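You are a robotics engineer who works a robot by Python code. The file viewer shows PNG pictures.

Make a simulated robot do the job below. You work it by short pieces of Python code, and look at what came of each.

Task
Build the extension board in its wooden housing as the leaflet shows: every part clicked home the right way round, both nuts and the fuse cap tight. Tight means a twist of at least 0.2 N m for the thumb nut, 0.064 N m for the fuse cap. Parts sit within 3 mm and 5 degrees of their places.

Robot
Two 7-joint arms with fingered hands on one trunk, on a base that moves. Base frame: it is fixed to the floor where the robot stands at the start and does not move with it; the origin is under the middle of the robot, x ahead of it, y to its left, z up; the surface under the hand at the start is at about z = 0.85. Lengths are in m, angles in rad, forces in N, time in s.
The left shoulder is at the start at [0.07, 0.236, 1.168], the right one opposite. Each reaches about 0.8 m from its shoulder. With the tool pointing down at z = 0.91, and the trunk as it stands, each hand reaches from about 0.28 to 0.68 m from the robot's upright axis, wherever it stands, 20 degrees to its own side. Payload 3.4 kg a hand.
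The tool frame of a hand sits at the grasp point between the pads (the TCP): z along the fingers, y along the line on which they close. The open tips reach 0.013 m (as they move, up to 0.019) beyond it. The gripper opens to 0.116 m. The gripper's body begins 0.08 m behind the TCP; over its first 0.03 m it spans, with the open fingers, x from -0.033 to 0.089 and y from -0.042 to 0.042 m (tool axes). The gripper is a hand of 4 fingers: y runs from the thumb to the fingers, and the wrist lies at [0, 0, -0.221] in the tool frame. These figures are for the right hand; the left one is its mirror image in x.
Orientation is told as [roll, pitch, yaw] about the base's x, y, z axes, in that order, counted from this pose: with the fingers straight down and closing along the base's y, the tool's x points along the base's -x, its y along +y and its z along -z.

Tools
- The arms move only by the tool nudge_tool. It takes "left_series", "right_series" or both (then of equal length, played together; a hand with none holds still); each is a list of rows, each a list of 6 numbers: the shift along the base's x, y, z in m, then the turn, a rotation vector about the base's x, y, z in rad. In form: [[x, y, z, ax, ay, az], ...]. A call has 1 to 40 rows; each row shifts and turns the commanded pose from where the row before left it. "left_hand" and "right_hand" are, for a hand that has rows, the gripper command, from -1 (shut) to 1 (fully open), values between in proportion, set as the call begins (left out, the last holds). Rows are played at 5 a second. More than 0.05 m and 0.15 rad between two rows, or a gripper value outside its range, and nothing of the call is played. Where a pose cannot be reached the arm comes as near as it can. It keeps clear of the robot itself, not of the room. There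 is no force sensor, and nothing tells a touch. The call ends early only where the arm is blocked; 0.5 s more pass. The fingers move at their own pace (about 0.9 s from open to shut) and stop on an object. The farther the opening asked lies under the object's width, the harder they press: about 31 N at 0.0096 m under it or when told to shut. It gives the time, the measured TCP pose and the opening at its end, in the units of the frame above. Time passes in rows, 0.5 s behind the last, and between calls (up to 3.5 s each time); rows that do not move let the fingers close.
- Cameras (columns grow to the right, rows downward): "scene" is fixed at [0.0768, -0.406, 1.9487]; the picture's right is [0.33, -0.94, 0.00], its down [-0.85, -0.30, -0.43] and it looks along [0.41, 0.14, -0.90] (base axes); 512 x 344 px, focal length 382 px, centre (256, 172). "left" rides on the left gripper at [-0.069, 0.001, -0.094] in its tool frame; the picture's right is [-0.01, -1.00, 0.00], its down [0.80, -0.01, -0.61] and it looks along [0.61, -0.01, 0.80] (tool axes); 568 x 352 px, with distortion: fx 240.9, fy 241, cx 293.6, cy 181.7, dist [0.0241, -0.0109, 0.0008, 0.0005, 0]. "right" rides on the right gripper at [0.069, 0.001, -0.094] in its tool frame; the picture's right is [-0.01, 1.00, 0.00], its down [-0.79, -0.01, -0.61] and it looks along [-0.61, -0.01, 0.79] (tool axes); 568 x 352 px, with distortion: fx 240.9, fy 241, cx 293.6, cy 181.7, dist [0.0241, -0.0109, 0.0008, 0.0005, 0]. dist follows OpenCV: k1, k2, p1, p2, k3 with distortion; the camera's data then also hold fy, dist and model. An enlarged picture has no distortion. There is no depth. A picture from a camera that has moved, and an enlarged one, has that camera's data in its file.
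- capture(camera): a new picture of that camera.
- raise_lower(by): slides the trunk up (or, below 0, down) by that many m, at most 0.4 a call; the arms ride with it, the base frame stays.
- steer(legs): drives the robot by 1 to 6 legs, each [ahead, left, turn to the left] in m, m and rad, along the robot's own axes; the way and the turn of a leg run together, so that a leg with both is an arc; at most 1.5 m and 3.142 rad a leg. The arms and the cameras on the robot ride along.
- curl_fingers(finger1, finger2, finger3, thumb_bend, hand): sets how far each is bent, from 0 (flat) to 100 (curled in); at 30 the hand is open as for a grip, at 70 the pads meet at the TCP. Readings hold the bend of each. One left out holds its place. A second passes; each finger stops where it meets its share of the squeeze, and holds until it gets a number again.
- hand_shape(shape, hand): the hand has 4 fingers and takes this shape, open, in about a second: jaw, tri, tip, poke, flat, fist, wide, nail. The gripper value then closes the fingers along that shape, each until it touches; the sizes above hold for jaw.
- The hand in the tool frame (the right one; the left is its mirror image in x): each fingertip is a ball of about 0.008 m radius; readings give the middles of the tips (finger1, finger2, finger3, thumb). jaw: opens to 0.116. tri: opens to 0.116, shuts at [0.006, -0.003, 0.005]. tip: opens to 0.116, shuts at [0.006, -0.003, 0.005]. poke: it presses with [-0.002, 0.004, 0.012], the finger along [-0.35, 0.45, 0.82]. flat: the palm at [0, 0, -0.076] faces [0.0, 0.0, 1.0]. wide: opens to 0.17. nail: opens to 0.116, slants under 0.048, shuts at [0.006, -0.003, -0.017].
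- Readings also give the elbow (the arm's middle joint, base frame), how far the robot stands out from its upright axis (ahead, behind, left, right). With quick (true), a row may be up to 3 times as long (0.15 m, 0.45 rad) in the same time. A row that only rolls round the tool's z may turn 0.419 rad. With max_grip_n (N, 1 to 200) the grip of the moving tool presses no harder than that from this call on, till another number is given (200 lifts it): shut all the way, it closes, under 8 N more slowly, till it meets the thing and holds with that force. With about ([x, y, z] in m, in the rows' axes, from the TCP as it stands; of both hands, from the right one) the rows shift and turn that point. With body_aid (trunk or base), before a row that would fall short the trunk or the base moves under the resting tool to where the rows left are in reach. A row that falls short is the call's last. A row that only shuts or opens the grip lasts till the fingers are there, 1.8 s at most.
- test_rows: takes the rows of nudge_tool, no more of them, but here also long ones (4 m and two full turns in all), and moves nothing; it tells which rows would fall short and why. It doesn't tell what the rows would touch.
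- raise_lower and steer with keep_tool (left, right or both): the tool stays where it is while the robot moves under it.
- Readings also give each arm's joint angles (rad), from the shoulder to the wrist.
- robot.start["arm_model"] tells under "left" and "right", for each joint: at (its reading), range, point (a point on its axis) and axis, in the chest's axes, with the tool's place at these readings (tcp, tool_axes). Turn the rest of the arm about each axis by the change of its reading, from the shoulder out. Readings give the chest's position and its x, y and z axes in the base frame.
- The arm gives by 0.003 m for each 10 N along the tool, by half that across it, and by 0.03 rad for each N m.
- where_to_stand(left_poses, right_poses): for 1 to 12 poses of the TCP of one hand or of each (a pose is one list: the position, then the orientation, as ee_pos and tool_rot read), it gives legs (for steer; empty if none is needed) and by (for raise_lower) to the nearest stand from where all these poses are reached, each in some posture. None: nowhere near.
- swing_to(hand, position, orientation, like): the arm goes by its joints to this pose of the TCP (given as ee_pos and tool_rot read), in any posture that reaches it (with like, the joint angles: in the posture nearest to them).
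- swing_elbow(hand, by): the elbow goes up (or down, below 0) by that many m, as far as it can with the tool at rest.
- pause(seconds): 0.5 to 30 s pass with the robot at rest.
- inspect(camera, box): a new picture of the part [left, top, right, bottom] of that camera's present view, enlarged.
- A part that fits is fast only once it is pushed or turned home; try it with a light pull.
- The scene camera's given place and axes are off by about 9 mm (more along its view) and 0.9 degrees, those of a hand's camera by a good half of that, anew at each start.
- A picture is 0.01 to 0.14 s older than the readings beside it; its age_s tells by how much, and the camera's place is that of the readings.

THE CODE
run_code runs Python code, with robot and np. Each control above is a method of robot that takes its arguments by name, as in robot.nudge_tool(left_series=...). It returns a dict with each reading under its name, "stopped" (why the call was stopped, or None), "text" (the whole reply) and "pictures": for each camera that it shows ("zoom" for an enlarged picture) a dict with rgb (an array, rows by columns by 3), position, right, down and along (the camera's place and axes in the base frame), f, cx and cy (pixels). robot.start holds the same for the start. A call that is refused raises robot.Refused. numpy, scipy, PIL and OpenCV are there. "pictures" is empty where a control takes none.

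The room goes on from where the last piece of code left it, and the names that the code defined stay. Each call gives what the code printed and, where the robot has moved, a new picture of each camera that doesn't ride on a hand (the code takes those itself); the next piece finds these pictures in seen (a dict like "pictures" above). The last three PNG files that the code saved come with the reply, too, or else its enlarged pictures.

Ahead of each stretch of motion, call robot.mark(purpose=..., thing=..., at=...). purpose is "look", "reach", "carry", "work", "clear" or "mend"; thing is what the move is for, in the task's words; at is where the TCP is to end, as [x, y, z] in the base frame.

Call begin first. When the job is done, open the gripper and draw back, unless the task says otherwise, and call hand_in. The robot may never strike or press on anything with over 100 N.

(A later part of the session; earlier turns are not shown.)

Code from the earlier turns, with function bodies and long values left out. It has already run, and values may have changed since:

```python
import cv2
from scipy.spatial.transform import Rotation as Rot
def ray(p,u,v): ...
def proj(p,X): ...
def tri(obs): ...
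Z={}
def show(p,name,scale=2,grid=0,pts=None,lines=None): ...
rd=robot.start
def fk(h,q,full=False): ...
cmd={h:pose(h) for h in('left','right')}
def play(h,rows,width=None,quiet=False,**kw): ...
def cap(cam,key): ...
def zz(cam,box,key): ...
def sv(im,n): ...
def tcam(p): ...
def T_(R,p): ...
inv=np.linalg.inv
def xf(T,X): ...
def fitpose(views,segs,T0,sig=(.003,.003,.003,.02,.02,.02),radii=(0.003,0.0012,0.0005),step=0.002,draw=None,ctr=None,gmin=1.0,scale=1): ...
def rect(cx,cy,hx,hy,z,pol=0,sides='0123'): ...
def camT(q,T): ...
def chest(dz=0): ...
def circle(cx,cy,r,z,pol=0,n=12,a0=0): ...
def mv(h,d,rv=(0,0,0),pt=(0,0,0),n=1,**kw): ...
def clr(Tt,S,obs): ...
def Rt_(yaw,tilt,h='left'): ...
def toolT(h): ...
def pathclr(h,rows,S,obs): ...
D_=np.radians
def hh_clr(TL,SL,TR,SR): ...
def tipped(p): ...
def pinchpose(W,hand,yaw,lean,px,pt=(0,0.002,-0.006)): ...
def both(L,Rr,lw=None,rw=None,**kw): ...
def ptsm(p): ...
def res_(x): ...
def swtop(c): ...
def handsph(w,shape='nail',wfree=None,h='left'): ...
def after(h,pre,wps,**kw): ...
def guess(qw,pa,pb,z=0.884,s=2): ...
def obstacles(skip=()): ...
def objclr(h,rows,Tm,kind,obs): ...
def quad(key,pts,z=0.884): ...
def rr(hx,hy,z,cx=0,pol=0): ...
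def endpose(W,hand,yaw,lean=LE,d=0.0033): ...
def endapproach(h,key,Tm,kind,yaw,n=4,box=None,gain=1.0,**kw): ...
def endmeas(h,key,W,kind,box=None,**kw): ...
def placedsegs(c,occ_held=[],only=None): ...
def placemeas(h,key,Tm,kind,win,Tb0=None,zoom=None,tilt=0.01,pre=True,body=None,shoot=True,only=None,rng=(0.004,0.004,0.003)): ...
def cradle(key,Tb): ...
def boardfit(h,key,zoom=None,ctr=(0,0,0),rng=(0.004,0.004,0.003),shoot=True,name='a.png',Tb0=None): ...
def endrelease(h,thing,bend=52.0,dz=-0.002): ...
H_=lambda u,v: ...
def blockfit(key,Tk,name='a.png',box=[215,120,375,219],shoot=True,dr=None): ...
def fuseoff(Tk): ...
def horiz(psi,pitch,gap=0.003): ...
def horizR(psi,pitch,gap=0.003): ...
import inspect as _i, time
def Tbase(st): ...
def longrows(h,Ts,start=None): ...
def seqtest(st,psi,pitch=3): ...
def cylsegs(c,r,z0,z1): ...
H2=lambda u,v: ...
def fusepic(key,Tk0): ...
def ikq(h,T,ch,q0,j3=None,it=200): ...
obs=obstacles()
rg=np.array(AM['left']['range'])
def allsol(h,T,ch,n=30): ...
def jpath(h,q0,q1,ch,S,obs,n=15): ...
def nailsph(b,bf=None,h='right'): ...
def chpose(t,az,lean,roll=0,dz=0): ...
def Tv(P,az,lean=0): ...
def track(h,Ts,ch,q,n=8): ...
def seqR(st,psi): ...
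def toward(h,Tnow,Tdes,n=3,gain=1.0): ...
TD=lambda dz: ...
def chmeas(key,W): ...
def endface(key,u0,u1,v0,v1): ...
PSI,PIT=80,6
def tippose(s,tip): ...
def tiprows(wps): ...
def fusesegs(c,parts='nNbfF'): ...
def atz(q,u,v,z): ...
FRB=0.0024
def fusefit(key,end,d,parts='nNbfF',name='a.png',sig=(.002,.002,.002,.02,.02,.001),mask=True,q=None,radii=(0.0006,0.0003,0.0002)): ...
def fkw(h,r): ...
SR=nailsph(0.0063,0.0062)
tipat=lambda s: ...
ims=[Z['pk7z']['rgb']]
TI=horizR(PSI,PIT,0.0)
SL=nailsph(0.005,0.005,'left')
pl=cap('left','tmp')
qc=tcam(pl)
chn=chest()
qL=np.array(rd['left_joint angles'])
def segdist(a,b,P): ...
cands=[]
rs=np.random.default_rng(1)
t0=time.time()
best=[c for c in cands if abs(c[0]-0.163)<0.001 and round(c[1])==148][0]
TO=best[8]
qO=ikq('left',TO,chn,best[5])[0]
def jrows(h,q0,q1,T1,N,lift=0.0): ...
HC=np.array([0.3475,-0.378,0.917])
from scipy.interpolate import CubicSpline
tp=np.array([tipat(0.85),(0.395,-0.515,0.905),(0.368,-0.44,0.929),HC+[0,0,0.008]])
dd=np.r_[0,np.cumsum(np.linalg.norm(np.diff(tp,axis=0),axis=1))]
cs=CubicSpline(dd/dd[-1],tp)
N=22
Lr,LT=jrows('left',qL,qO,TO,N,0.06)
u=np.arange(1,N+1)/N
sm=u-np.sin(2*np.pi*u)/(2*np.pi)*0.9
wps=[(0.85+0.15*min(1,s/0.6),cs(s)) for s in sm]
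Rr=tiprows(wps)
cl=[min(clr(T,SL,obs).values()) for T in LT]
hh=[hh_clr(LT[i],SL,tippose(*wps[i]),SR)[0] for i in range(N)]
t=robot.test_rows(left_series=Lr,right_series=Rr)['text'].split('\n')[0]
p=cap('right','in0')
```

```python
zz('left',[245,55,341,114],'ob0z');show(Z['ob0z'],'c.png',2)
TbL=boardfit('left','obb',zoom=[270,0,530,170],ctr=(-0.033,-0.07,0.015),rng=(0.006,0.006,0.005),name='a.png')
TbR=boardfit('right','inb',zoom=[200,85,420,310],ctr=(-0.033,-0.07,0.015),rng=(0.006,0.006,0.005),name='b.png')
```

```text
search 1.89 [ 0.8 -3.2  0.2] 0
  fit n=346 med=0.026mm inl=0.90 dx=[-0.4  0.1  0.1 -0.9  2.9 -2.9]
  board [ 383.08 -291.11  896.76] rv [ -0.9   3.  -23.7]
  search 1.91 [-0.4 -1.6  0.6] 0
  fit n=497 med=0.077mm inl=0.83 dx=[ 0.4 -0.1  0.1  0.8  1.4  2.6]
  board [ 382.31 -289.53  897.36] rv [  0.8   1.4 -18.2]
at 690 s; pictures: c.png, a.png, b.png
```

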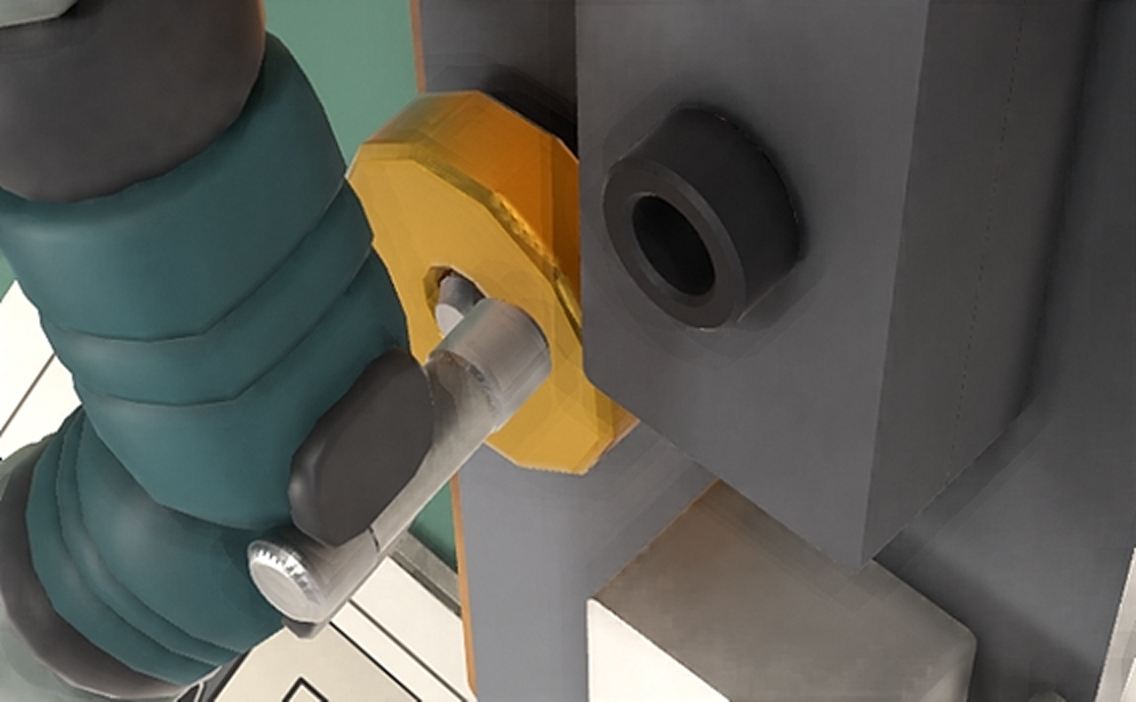

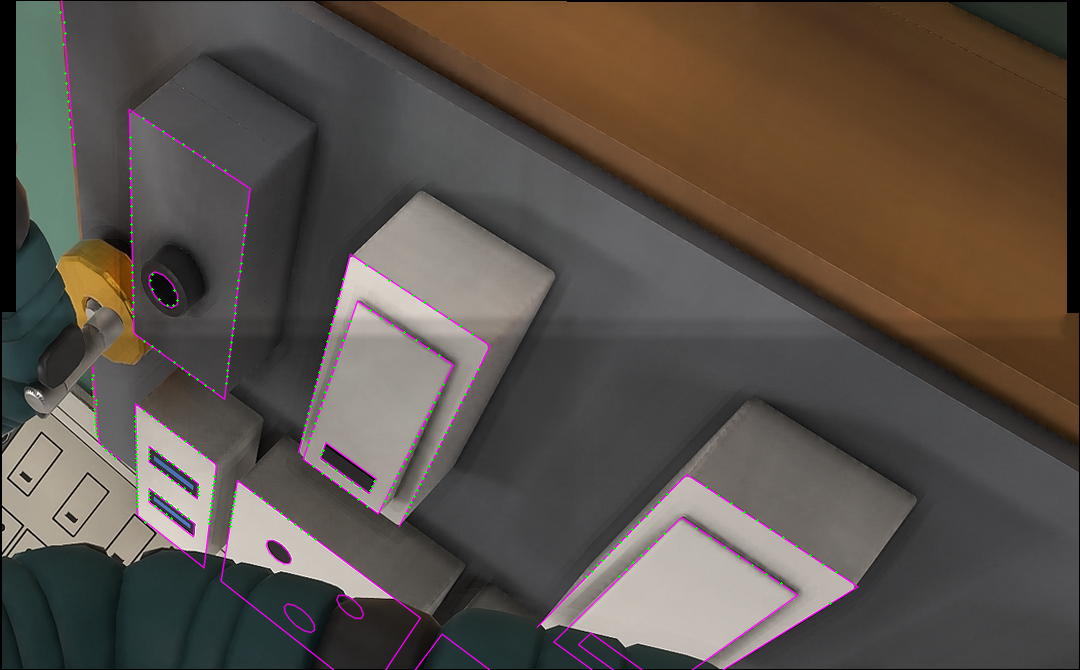

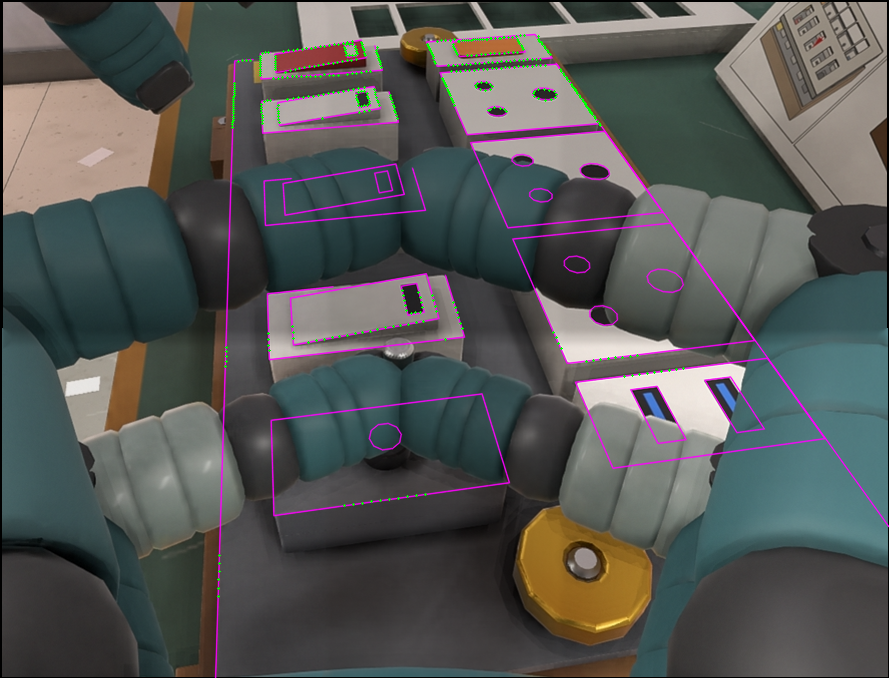

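```python
BO=np.array([-0.0329,-0.089,0.0197])
def holdfit(key,Tb):
    """refine the left camera's place on the bore itself (board frame)"""
    q=tcam(Z[key]);segs=circle(BO[0],BO[1],0.00315,BO[2],0,16)+rect(BO[0],BO[1],0.0225,0.011,0.015,0,'0')
    dr={};T=fitpose([(key,q,None)],segs,Tb,sig=(.001,.001,.0003,.001,.001,.001),radii=(0.0005,0.0003,0.0002),step=0.0005,draw=dr,scale=2,ctr=BO);return T,dr
def fuse2(kl,TbL,kr,TbR,T0,dr=None,radii=(0.0005,0.0003,0.0002),parts='fF'):
    ql=camT(tcam(Z[kl]),TbL);qr=camT(tcam(Z[kr]),TbR);c=xf(inv(T0),ql['position'])
    segs=fusesegs(c,parts)+[cylsegs(c,FRB,0.007,0.014)[1]]
    top=circle(0,0,0.002,0,0,12);T=T0;dr={} if dr is None else dr
    # top end from both cameras, direction from the left one
    o,d=ray(qr,*TOPR)
    for it in range(2):
        T=fitpose([(kl,ql,None)],segs+top,T,sig=(.001,.001,.001,.05,.05,.0001),radii=radii,step=0.0004,draw=dr if it else None,scale=2)
        uv=proj(ql,T[:3,3])[0];X,e=tri([(ql,*uv),(qr,*TOPR)]);ol,dl=ray(ql,*uv);X=ol+dl*((X-ol)@dl);T[:3,3]=X
    tip=xf(T,[0,0,0.02]);print('top-bore',np.round((T[:3,3]-BO)*1000,2),'ray miss',np.round(np.array(e)*1000,2),'axis',np.round(T[:3,2],3),'tip-bore',np.round((tip-BO)*1000,2));return T,dr
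TbL2,dr=holdfit('ob0z',TbL)
TOPR=(283.5,136.0)
ql=camT(tcam(Z['ob0z']),TbL2);qr=camT(tcam(Z['tq3z']),TbR)
X,e=tri([(ql,*H2(284,585)),(qr,*TOPR)]);print((X-BO)*1000,np.array(e)*1000)
o,d=ray(ql,*H2(517,338));b=(X-o)@d;cc=np.linalg.norm(X-o)**2-0.02**2;tipX=o+d*(b+np.sqrt(max(b*b-cc,0)));print((tipX-BO)*1000,(tipX-X)/0.02,'tool x in board',-inv(TbR)[:3,0])
d=(tipX-X)/np.linalg.norm(tipX-X);y=np.cross(d,[0,1,0]);y/=np.linalg.norm(y);TF0=T_(np.stack([np.cross(y,d),y,d],1),X)
TF,dr=fuse2('ob0z',TbL2,'tq3z',TbR,TF0,dr);sv(dr['ob0z'],'a.png')
print('in right tool: top',np.round(xf(TbR,TF[:3,3])*1000,2),'tip',np.round(xf(TbR@TF,[0,0,0.02])*1000,2))
show(qr,'b.png',2,lines=[xf(TF,np.array([s[0] for s in circle(0,0,0.002,0,0,24)]+[(0.002,0,0)])),xf(TF,np.array([s[0] for s in circle(0,0,0.0026,0.0006,0,24)]))])
```

```text
fit n=83 med=0.022mm inl=0.99 dx=[ 0.4  0.   0.   0.1 -0.2 -0.2]
[ 2.249  -1.9793 27.483 ] [0.2255 0.2255]
[ 2.9052 -4.1461  7.6116] [ 0.0328 -0.1083 -0.9936] tool x in board [-0.0112 -0.1014 -0.9948]
  fit n=50 med=0.038mm inl=0.98 dx=[ 0.1 -0.4 -0.4 45.1 26.8 -0. ]
  fit n=49 med=0.036mm inl=1.00 dx=[ 0.2 -0.1 -0.1 10.3  1.   0. ]
top-bore [ 2.29 -2.06 27.68] ray miss [0.06 0.06] axis [-0.023 -0.081 -0.996] tip-bore [ 1.84 -3.67  7.75]
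in right tool: top [-12.45  -0.91  -9.94] tip [-32.44  -1.19  -9.56]
at 690 s; pictures: a.png, b.png
```

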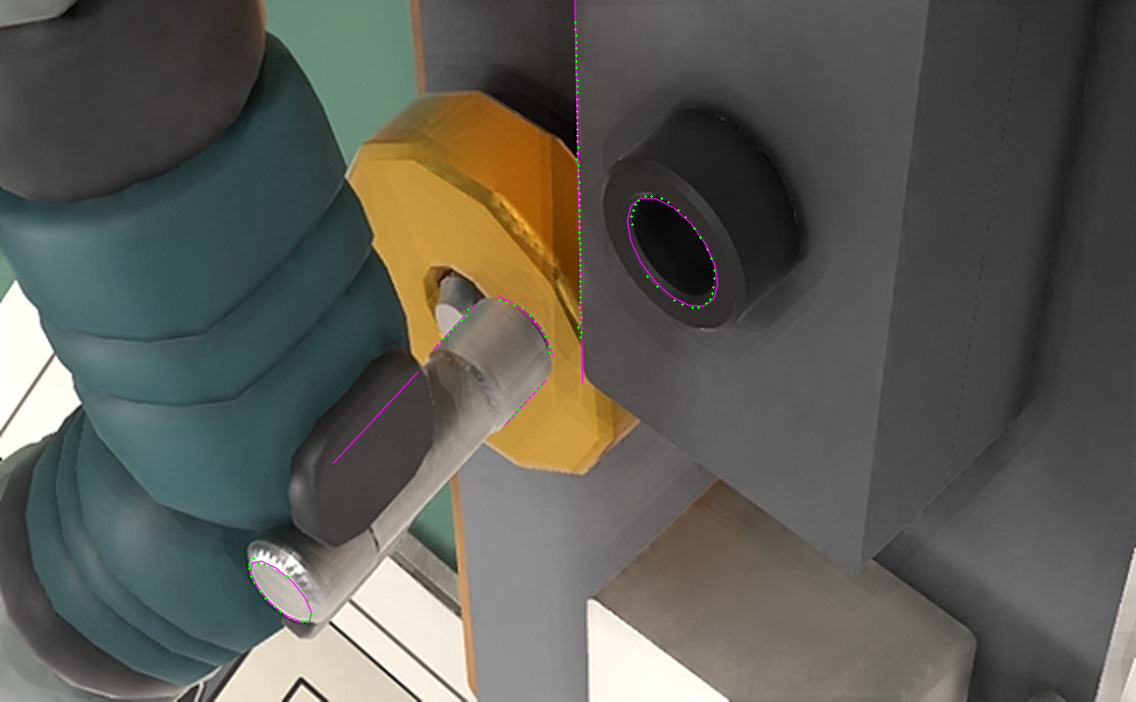

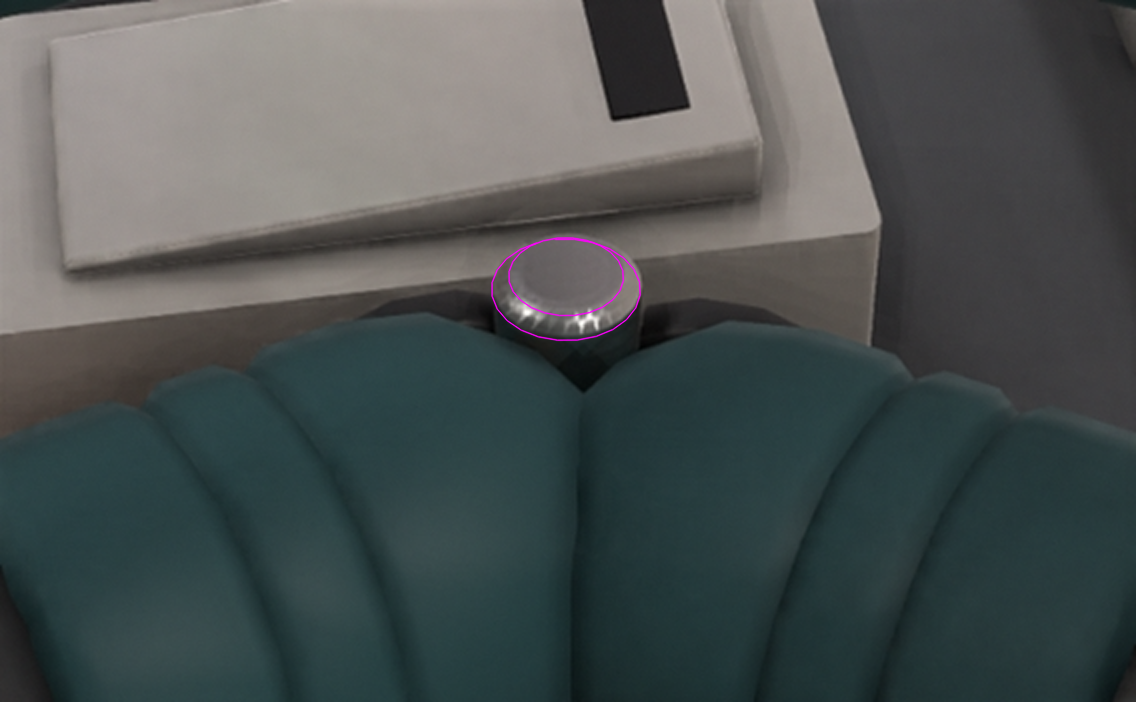

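```python
zz('right',[245,195,341,274],'in0z')
def enh(p,g=0.5): q=dict(p);q['rgb']=(np.clip((p['rgb']/255.*1.8),0,1)**g*255).astype(np.uint8);return q
def ring(r,z,c=BO,n=40): return np.array([(c[0]+r*np.cos(t),c[1]+r*np.sin(t),z) for t in np.linspace(0,2*np.pi,n+1)])
ql=camT(tcam(Z['ob0z']),TbL);qr=camT(tcam(Z['in0z']),TbR)
def cropshow(q,ctr,half,name,lines,sc=6):
    im=cv2.resize(enh(q)['rgb'],None,fx=sc,fy=sc,interpolation=cv2.INTER_CUBIC)
    for l in lines:
        for u in (proj(q,l)+.5)*sc-.5: cv2.circle(im,(int(round(u[0])),int(round(u[1]))),1,(255,0,255),-1)
    u=((proj(q,ctr)[0]+.5)*sc).astype(int);sv(im[max(u[1]-half*sc,0):u[1]+half*sc,max(u[0]-half*sc,0):u[0]+half*sc],name)
L=[ring(0.0029,0.0194),ring(0.005,0.0194),ring(0.005,0.015)]
cropshow(ql,BO,75,'a.png',L);cropshow(qr,BO,75,'b.png',L+[np.linspace(a,b,40) for a,b,_ in rect(BO[0],BO[1],0.0225,0.011,0.015,0)])
```

```text
at 690 s; pictures: a.png, b.png
```

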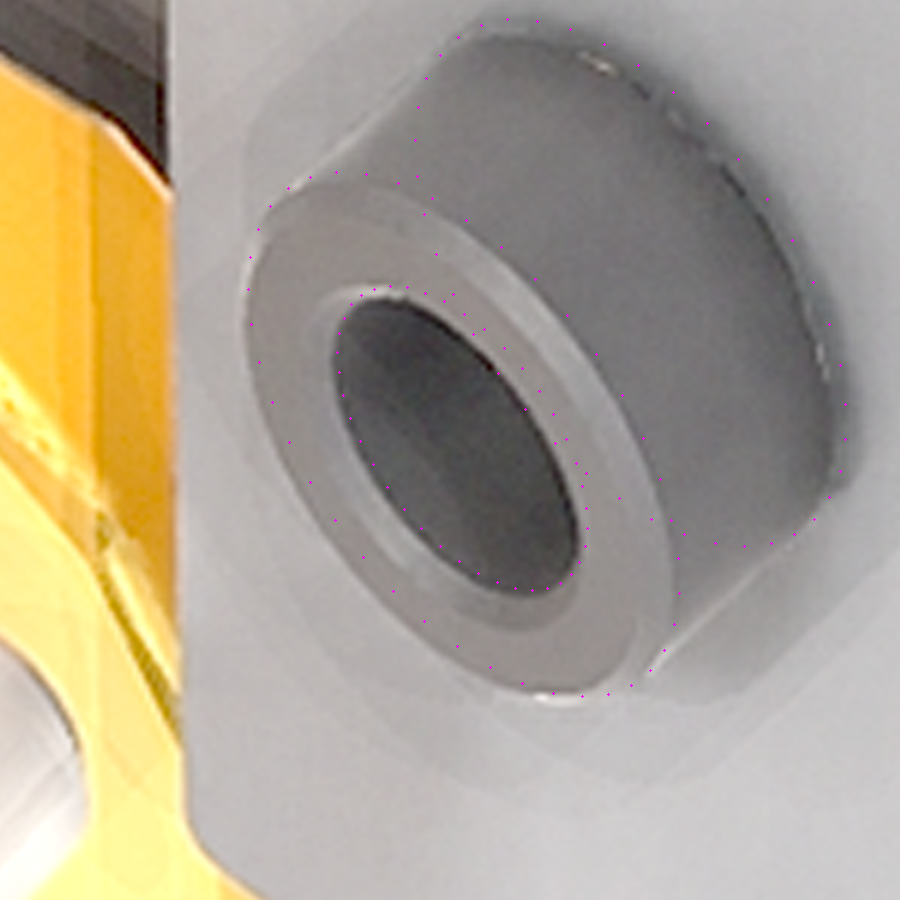

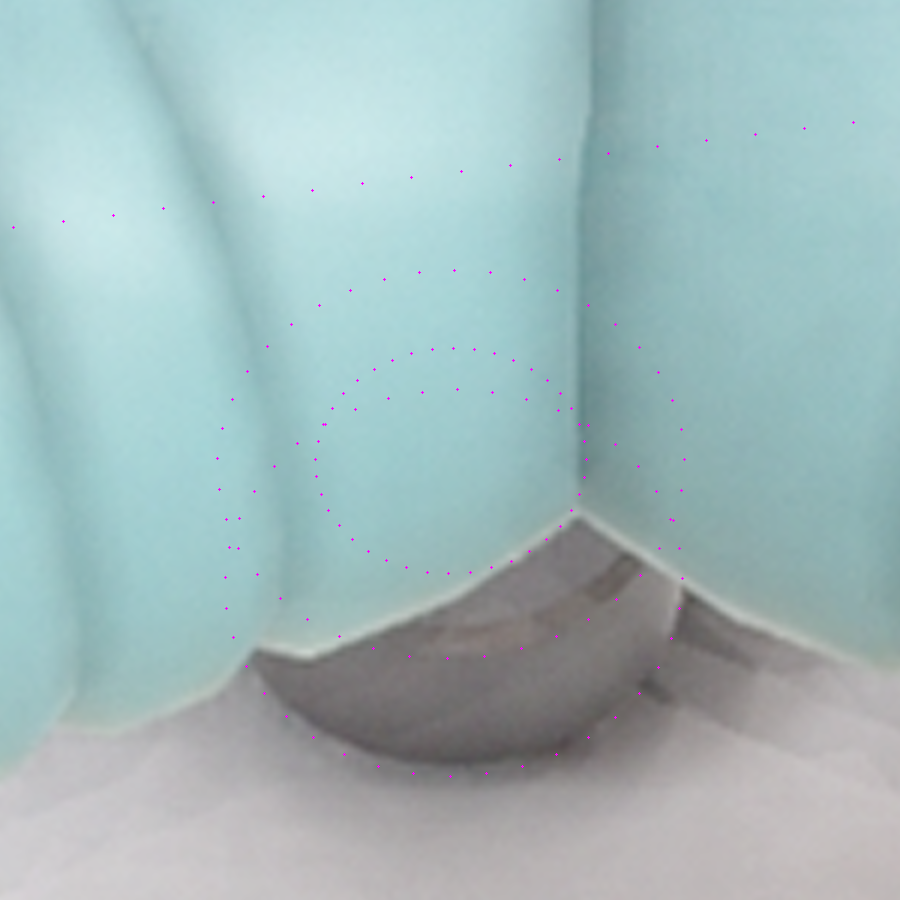

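```python
BO=np.array([-0.0329,-0.089,0.020])
def fuse2(kl,TbL,kr,TbR,T0,dr=None,radii=(0.0005,0.0003,0.0002),parts='fF'):
    ql=camT(tcam(Z[kl]),TbL);qr=camT(tcam(Z[kr]),TbR);c=xf(inv(T0),ql['position'])
    segs=fusesegs(c,parts)+[cylsegs(c,FRB,0.007,0.0135)[0]]
    top=circle(0,0,0.002,0,0,12);T=T0;dr={} if dr is None else dr
    for it in range(2):
        T=fitpose([(kl,ql,None)],segs+top,T,sig=(.001,.001,.001,.01,.01,.0001),radii=radii,step=0.0004,draw=dr if it else None,scale=2)
        uv=proj(ql,T[:3,3])[0];X,e=tri([(ql,*uv),(qr,*TOPR)]);ol,dl=ray(ql,*uv);X=ol+dl*((X-ol)@dl);T[:3,3]=X
    tip=xf(T,[0,0,0.02]);print('top-bore',np.round((T[:3,3]-BO)*1000,2),'ray miss',np.round(np.array(e)*1000,2),'axis',np.round(T[:3,2],3),'tip-bore',np.round((tip-BO)*1000,2))
    print('in right tool: top',np.round(xf(TbR,T[:3,3])*1000,2),'tip',np.round(xf(TbR@T,[0,0,0.02])*1000,2));return T,dr
TOPR=(283.7,135.3)
TF,dr=fuse2('ob0z',TbL,'tq3z',TbR,TF);sv(dr['ob0z'],'c.png')
FT=TbR@TF;WR=toolT('right')@TbR;WL=toolT('left')@TbL
tipt=xf(FT,[0,0,0.02]);tip=xf(TF,[0,0,0.02])
rvb=np.cross(TF[:3,2],[0,0,-1])*0.8;d=WR[:3,:3]@(BO+[0,0,0.0015]-tip);print(d,rvb)
robot.mark(purpose='carry',thing='fuse',at=[float(x) for x in cmd['right'][0]+d])
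mv('right',d,WR[:3,:3]@rvb,pt=tipt,n=4)
def inmeas(k,parts='fF'):
    global TbL,TbR,TF,WR,WL,FT
    zz('left',[255,45,351,104],k+'l');zz('right',[264,180,324,230],k+'r')
    TbL=boardfit('left',k+'L',zoom=[270,0,530,170],ctr=(-0.033,-0.07,0.015),rng=(0.002,0.002,0.0015),name='x.png',Tb0=inv(toolT('left'))@WL)
    TbR=boardfit('right',k+'R',zoom=[200,85,420,310],ctr=(-0.033,-0.07,0.015),rng=(0.003,0.003,0.003),name='x.png',Tb0=inv(toolT('right'))@WR)
    WR=toolT('right')@TbR;WL=toolT('left')@TbL;T0=inv(TbR)@FT;print('by right camera alone: tip-bore',np.round((xf(T0,[0,0,0.02])-BO)*1000,2))
    TF,dr=fuse2(k+'l',TbL,k+'r',TbR,T0,parts=parts);im=dr[k+'l'];ql=camT(tcam(Z[k+'l']),TbL)
    for u in (proj(ql,ring(0.0029,0.0196))+.5)*2-.5: cv2.circle(im,(int(round(u[0])),int(round(u[1]))),1,(255,255,0),-1)
    sv(np.vstack([Z['tq3z']['rgb'][60:260,150:420],Z[k+'r']['rgb'][60:260,150:420]]),'c.png');sv(im,'a.png');show(enh(Z[k+'l'],0.7),'b.png',2)
inmeas('in1')
```

```text
fit n=66 med=0.026mm inl=1.00 dx=[ 0.2  0.1 -0.1  0.1 -0.5  0. ]
  fit n=65 med=0.027mm inl=1.00 dx=[ 0.  -0.  -0.   0.2  0.3  0. ]
top-bore [ 2.43 -1.88 27.5 ] ray miss [0.04 0.04] axis [-0.023 -0.081 -0.996] tip-bore [ 1.98 -3.49  7.57]
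in right tool: top [-12.31  -0.79  -9.76] tip [-32.31  -1.08  -9.38]
[-0.0019  0.0035 -0.0061] [ 0.0646 -0.0182  0.    ]
right pos [ 0.3502 -0.3662  0.9514] rot [ 0.303  1.534 -1.444] err mm [ 2.5 -0.9 -0.8] erot [ 0.002 -0.003 -0.001] w 0.0003 q [0.93, 1.463, -1.539, 1.941, 0.103, 0.934, 2.478]
  search 1.86 [ 0.4  0.8 -0.3] 0
  fit n=339 med=0.030mm inl=0.91 dx=[-0.  -0.  -0.   0.8 -1.3 -0.1]
  board [ 383.48 -290.35  896.54] rv [ -0.1   1.6 -23.8]
  search 1.92 [-1.4  0.6  1. ] 0
  fit n=424 med=0.073mm inl=0.85 dx=[-0.   0.1 -0.2  1.6 -0.7  0.9]
  board [ 380.86 -288.76  898.25] rv [  2.4   0.7 -17.3]
by right camera alone: tip-bore [0.53 0.35 1.29]
  fit n=66 med=0.016mm inl=1.00 dx=[-0.2  0.1  0.1 -3.4  2.5 -0. ]
  fit n=65 med=0.015mm inl=1.00 dx=[-0.1  0.1  0.1 -1.5  1.   0. ]
top-bore [ 0.57  0.62 21.3 ] ray miss [0. 0.] axis [ 0.001 -0.015 -1.   ] tip-bore [0.58 0.33 1.3 ]
in right tool: top [-12.3   -0.82  -9.85] tip [-32.3   -1.03  -9.39]
at 691 s; pictures: scene, c.png, a.png, b.png
```

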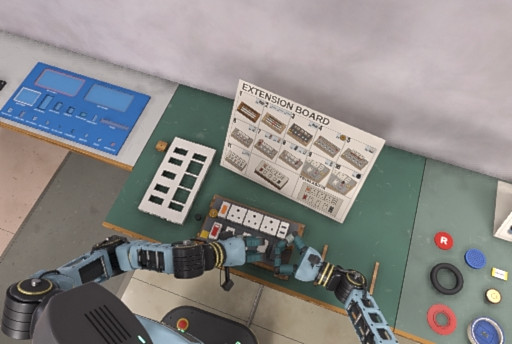

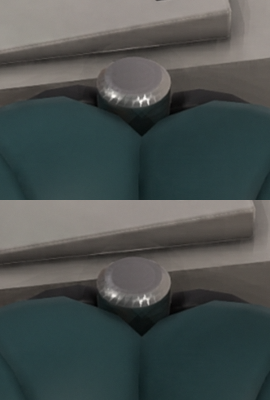

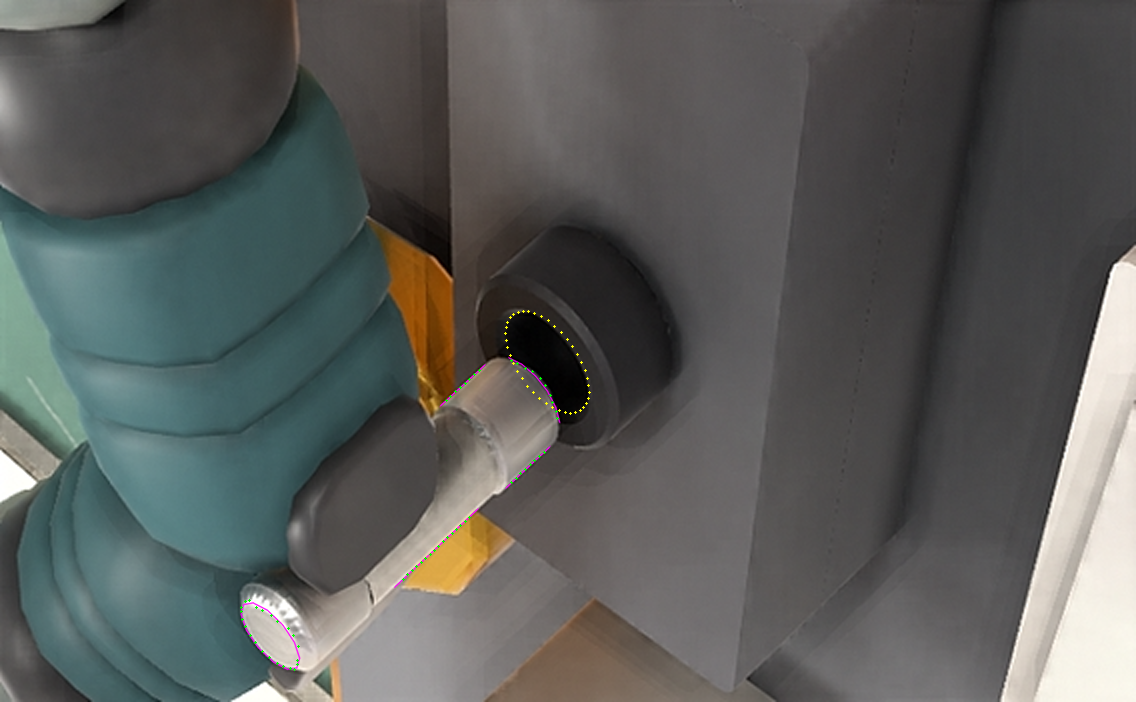

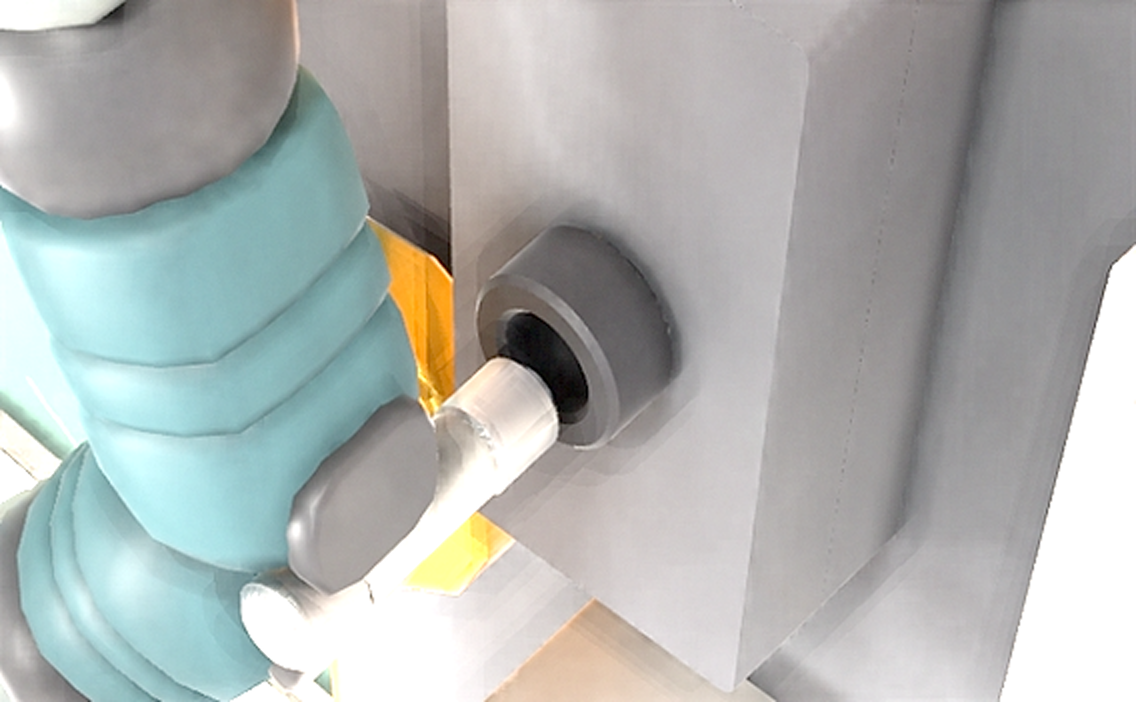

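```python
FT=TbR@TF
mv('right',[-0.00057,-0.00032,-0.0008],n=1)
inmeas('in2')
```

```text
right pos [ 0.3501 -0.3664  0.9513] rot [ 0.306  1.535 -1.441] err mm [ 2.9 -0.7 -0.1] erot [ 0.003 -0.003 -0.001] w 0.0003 q [0.93, 1.463, -1.539, 1.939, 0.105, 0.934, 2.477]
  search 1.87 [ 0.4  0.  -0.3] 0
  fit n=338 med=0.032mm inl=0.92 dx=[-0.4  0.   0.3  0.5 -0.3  0.3]
  board [ 383.48 -290.29  896.58] rv [  0.3   1.3 -23.5]
  search 1.91 [ 0.2  0.2 -0.2] 0
  fit n=422 med=0.075mm inl=0.84 dx=[-0.2 -0.2  0.2 -0.6 -0.2 -0. ]
  board [ 380.85 -288.76  898.22] rv [  1.8   0.5 -17.4]
by right camera alone: tip-bore [0.58 0.16 1.2 ]
  fit n=66 med=0.014mm inl=1.00 dx=[-0.   0.1  0.  -0.3 -1.6  0. ]
  fit n=66 med=0.014mm inl=1.00 dx=[-0.   0.   0.  -0.6 -0.5  0. ]
top-bore [ 0.58  0.43 21.2 ] ray miss [0.01 0.01] axis [ 0.001 -0.015 -1.   ] tip-bore [0.6  0.12 1.21]
in right tool: top [-12.3   -0.81  -9.84] tip [-32.29  -1.    -9.42]
at 692 s; pictures: scene, c.png, a.png, b.png
```

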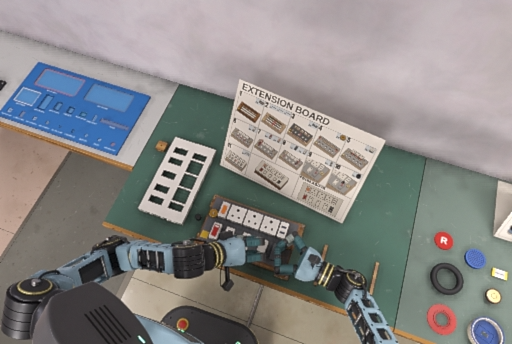

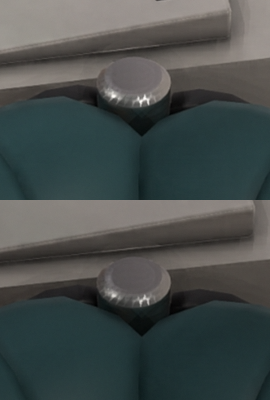

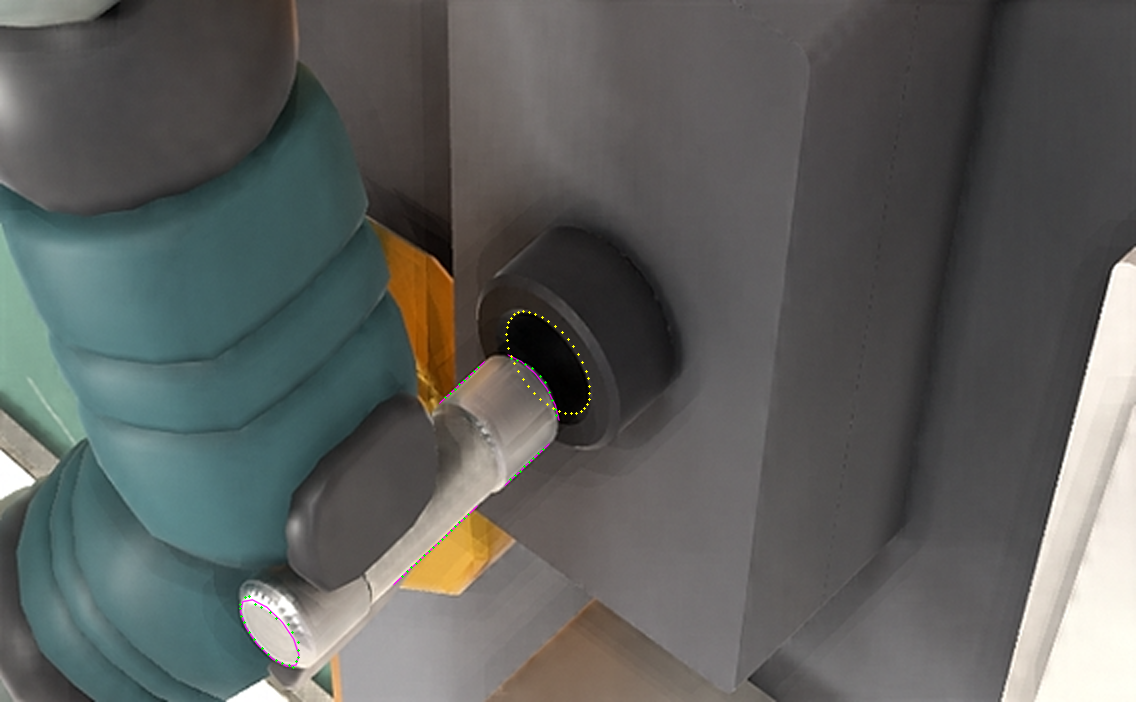

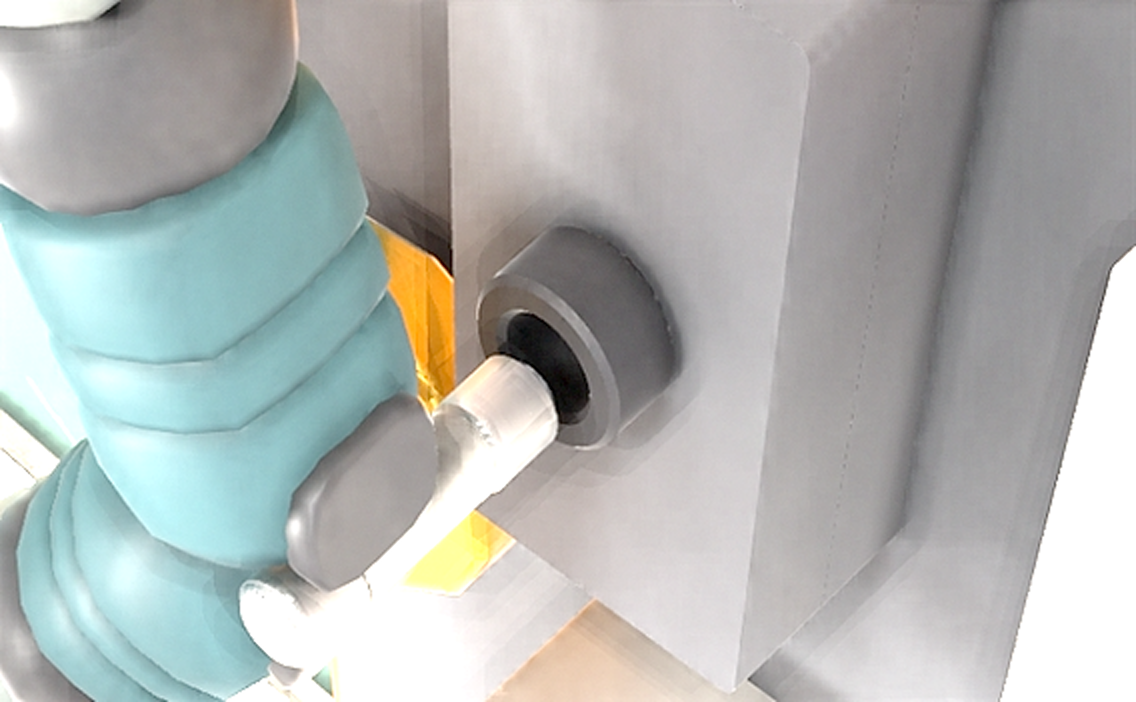

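```python
FT=TbR@TF
mv('right',[-0.0004,0,-0.0008],n=1)
inmeas('in3')
```

```text
right pos [ 0.3492 -0.3674  0.9505] rot [ 0.307  1.534 -1.438] err mm [ 2.4 -1.7 -0.1] erot [ 0.002 -0.004  0.001] w 0.0003 q [0.927, 1.464, -1.541, 1.939, 0.105, 0.937, 2.471]
  search 1.84 [ 0.4  0.  -0.3] 0
  fit n=334 med=0.032mm inl=0.93 dx=[-0.4 -0.   0.3  0.5 -0.3  0.2]
  board [ 383.42 -290.28  896.65] rv [  0.9   1.  -23.3]
  search 1.92 [ 1.  -0.2 -1. ] 0
  fit n=432 med=0.065mm inl=0.83 dx=[ 0.  -0.2  0.3 -0.6  0.8  0.3]
  board [ 381.81 -289.16  897.47] rv [  1.2   1.4 -17. ]
by right camera alone: tip-bore [-0.29 -0.63  0.03]
  fit n=66 med=0.014mm inl=1.00 dx=[ 0.   0.   0.  -0.3 -0.2 -0. ]
  fit n=66 med=0.014mm inl=1.00 dx=[ 0.  -0.  -0.  -0.3 -0.2 -0. ]
top-bore [-0.31 -0.3  20.02] ray miss [0.02 0.02] axis [ 0.002 -0.016 -1.   ] tip-bore [-0.27 -0.62  0.02]
in right tool: top [-12.31  -0.81  -9.82] tip [-32.3   -0.98  -9.41]
at 692 s; pictures: scene, c.png, a.png, b.png
```

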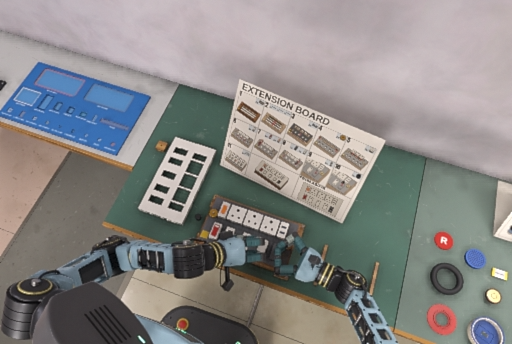

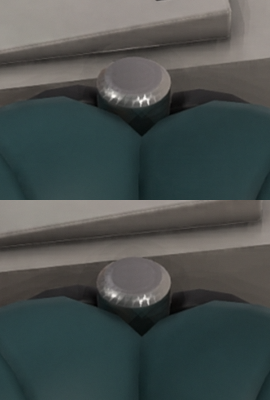

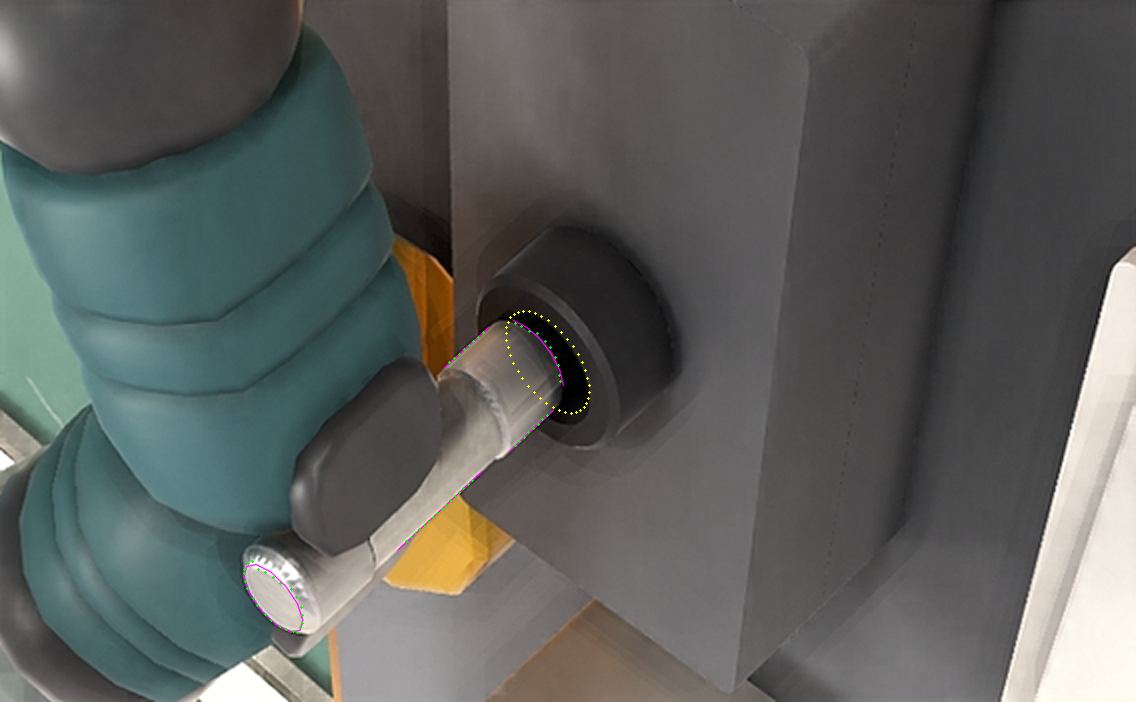

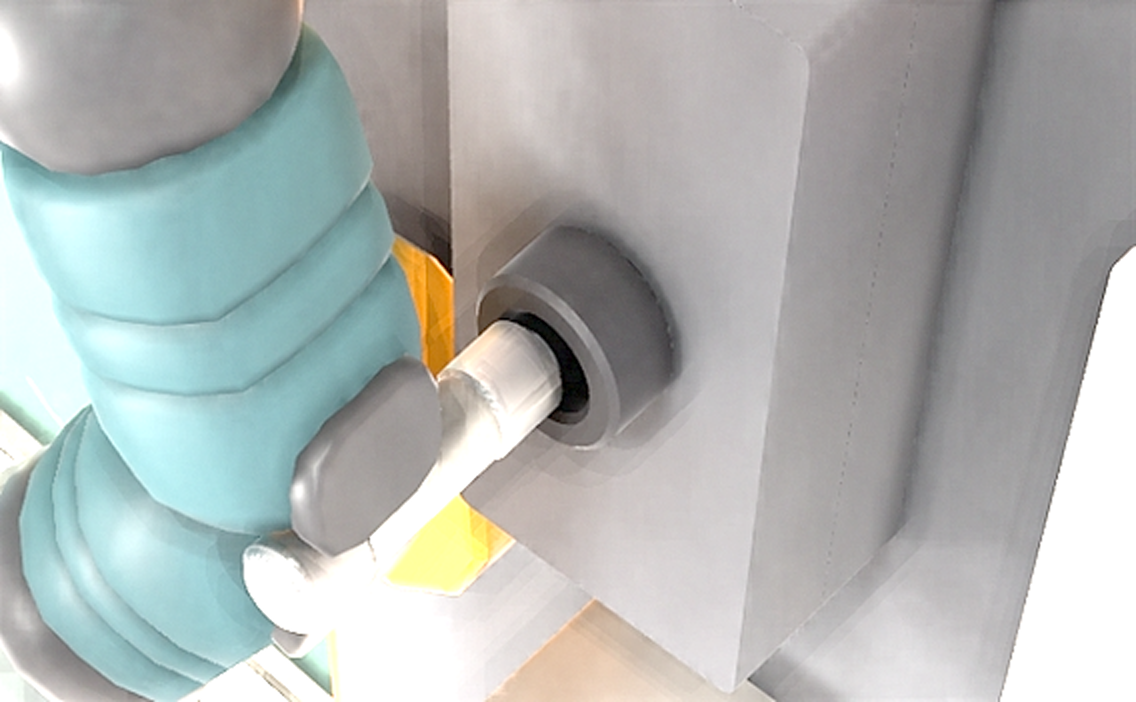

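```python
FT=TbR@TF
mv('right',[0.0002,0.0006,-0.0003],n=1)
inmeas('in4',parts='f')
```

```text
right pos [ 0.3501 -0.3653  0.9488] rot [ 0.305  1.534 -1.442] err mm [ 3.1 -0.2 -1.5] erot [ 0.002 -0.004 -0.001] w 0.0003 q [0.927, 1.461, -1.541, 1.937, 0.105, 0.935, 2.471]
  search 1.83 [ 0.4  0.  -0.3] 0
  fit n=332 med=0.032mm inl=0.93 dx=[-0.4 -0.   0.3  0.2 -0.1  0. ]
  board [ 383.44 -290.28  896.65] rv [  1.1   0.9 -23.2]
  search 1.92 [-1.   0.2 -0.2] 0
  fit n=436 med=0.078mm inl=0.82 dx=[ 0.  -0.4  0.3 -0.2 -0.3 -0.6]
  board [ 380.87 -289.33  897.58] rv [  1.    1.  -17.6]
by right camera alone: tip-bore [-0.11  0.21 -0.48]
  fit n=56 med=0.012mm inl=1.00 dx=[ 0.   0.   0.   0.2 -0.3  0. ]
  fit n=56 med=0.012mm inl=1.00 dx=[-0.   0.   0.   0.  -0.1  0. ]
top-bore [-0.15  0.54 19.49] ray miss [0.01 0.01] axis [ 0.002 -0.016 -1.   ] tip-bore [-0.12  0.21 -0.51]
in right tool: top [-12.33  -0.82  -9.81] tip [-32.33  -0.99  -9.4 ]
at 693 s; pictures: scene, c.png, a.png, b.png
```

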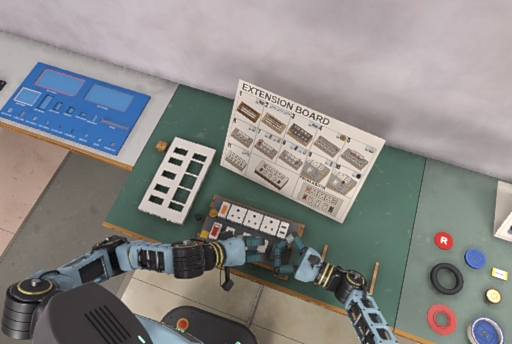

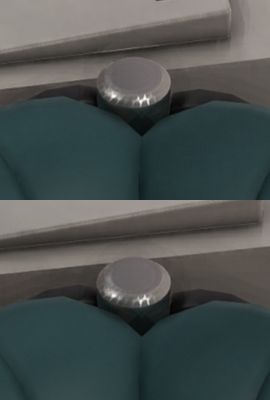

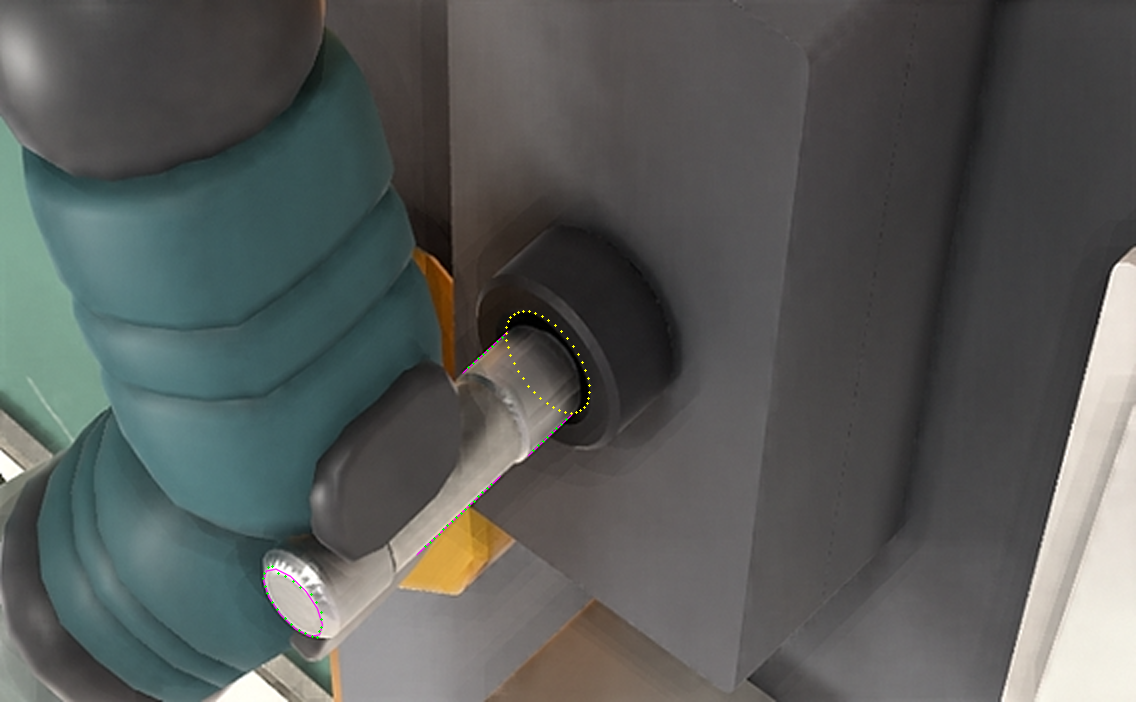

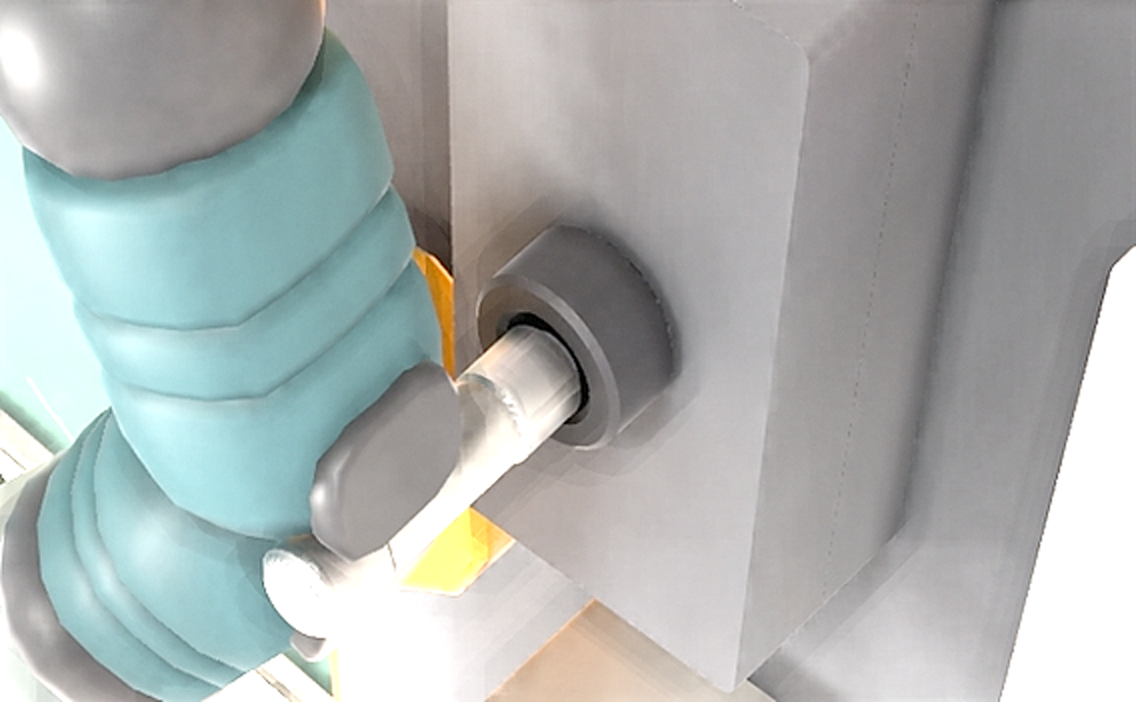

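```python
FT=TbR@TF
P=cmd['right'][0];robot.mark(purpose='carry',thing='fuse',at=[float(P[0]),float(P[1]),float(P[2]-0.0055)])
play('right',[[0,-0.00005,z,0,0,0] for z in(-0.0008,-0.0012,-0.0014,-0.0012,-0.0009)]);print(rd['right_fingertips'])
zz('left',[255,45,351,104],'in5l');show(enh(Z['in5l'],0.8),'b.png',2)
zz('right',[264,180,324,230],'in5r');sv(np.vstack([Z['tq3z']['rgb'][60:260,150:420],Z['in5r']['rgb'][60:260,150:420]]),'c.png')
TbR=boardfit('right','in5R',zoom=[200,85,420,310],ctr=(-0.033,-0.07,0.015),rng=(0.003,0.003,0.003),name='x.png',Tb0=inv(toolT('right'))@WR)
print('by right camera alone: tip-bore',np.round((xf(inv(TbR)@FT,[0,0,0.02])-BO)*1000,2));show(enh(Z['in5l'],0.8),'b.png',2)
```

```text
right pos [ 0.3482 -0.3667  0.9435] rot [ 0.309  1.536 -1.438] err mm [ 1.2 -1.4 -1.3] erot [ 0.004 -0.003 -0.001] w 0.0003 q [0.915, 1.45, -1.546, 1.922, 0.11, 0.941, 2.454]
[[0.0194, 0.0064, -0.0177], [-0.0186, 0.0051, -0.0198], [-0.0192, -0.0056, -0.0184], [0.0187, -0.006, -0.0175]]
  search 1.92 [ 0.6  0.2 -0.2] 0
  fit n=495 med=0.069mm inl=0.81 dx=[-0.1 -0.4  0.2  1.2  0.6 -0.2]
  board [ 381.42 -289.53  897.6 ] rv [  2.2   1.6 -17.8]
by right camera alone: tip-bore [-0.37 -0.49 -7.08]
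at 694 s; pictures: scene, c.png, x.png, b.png
```

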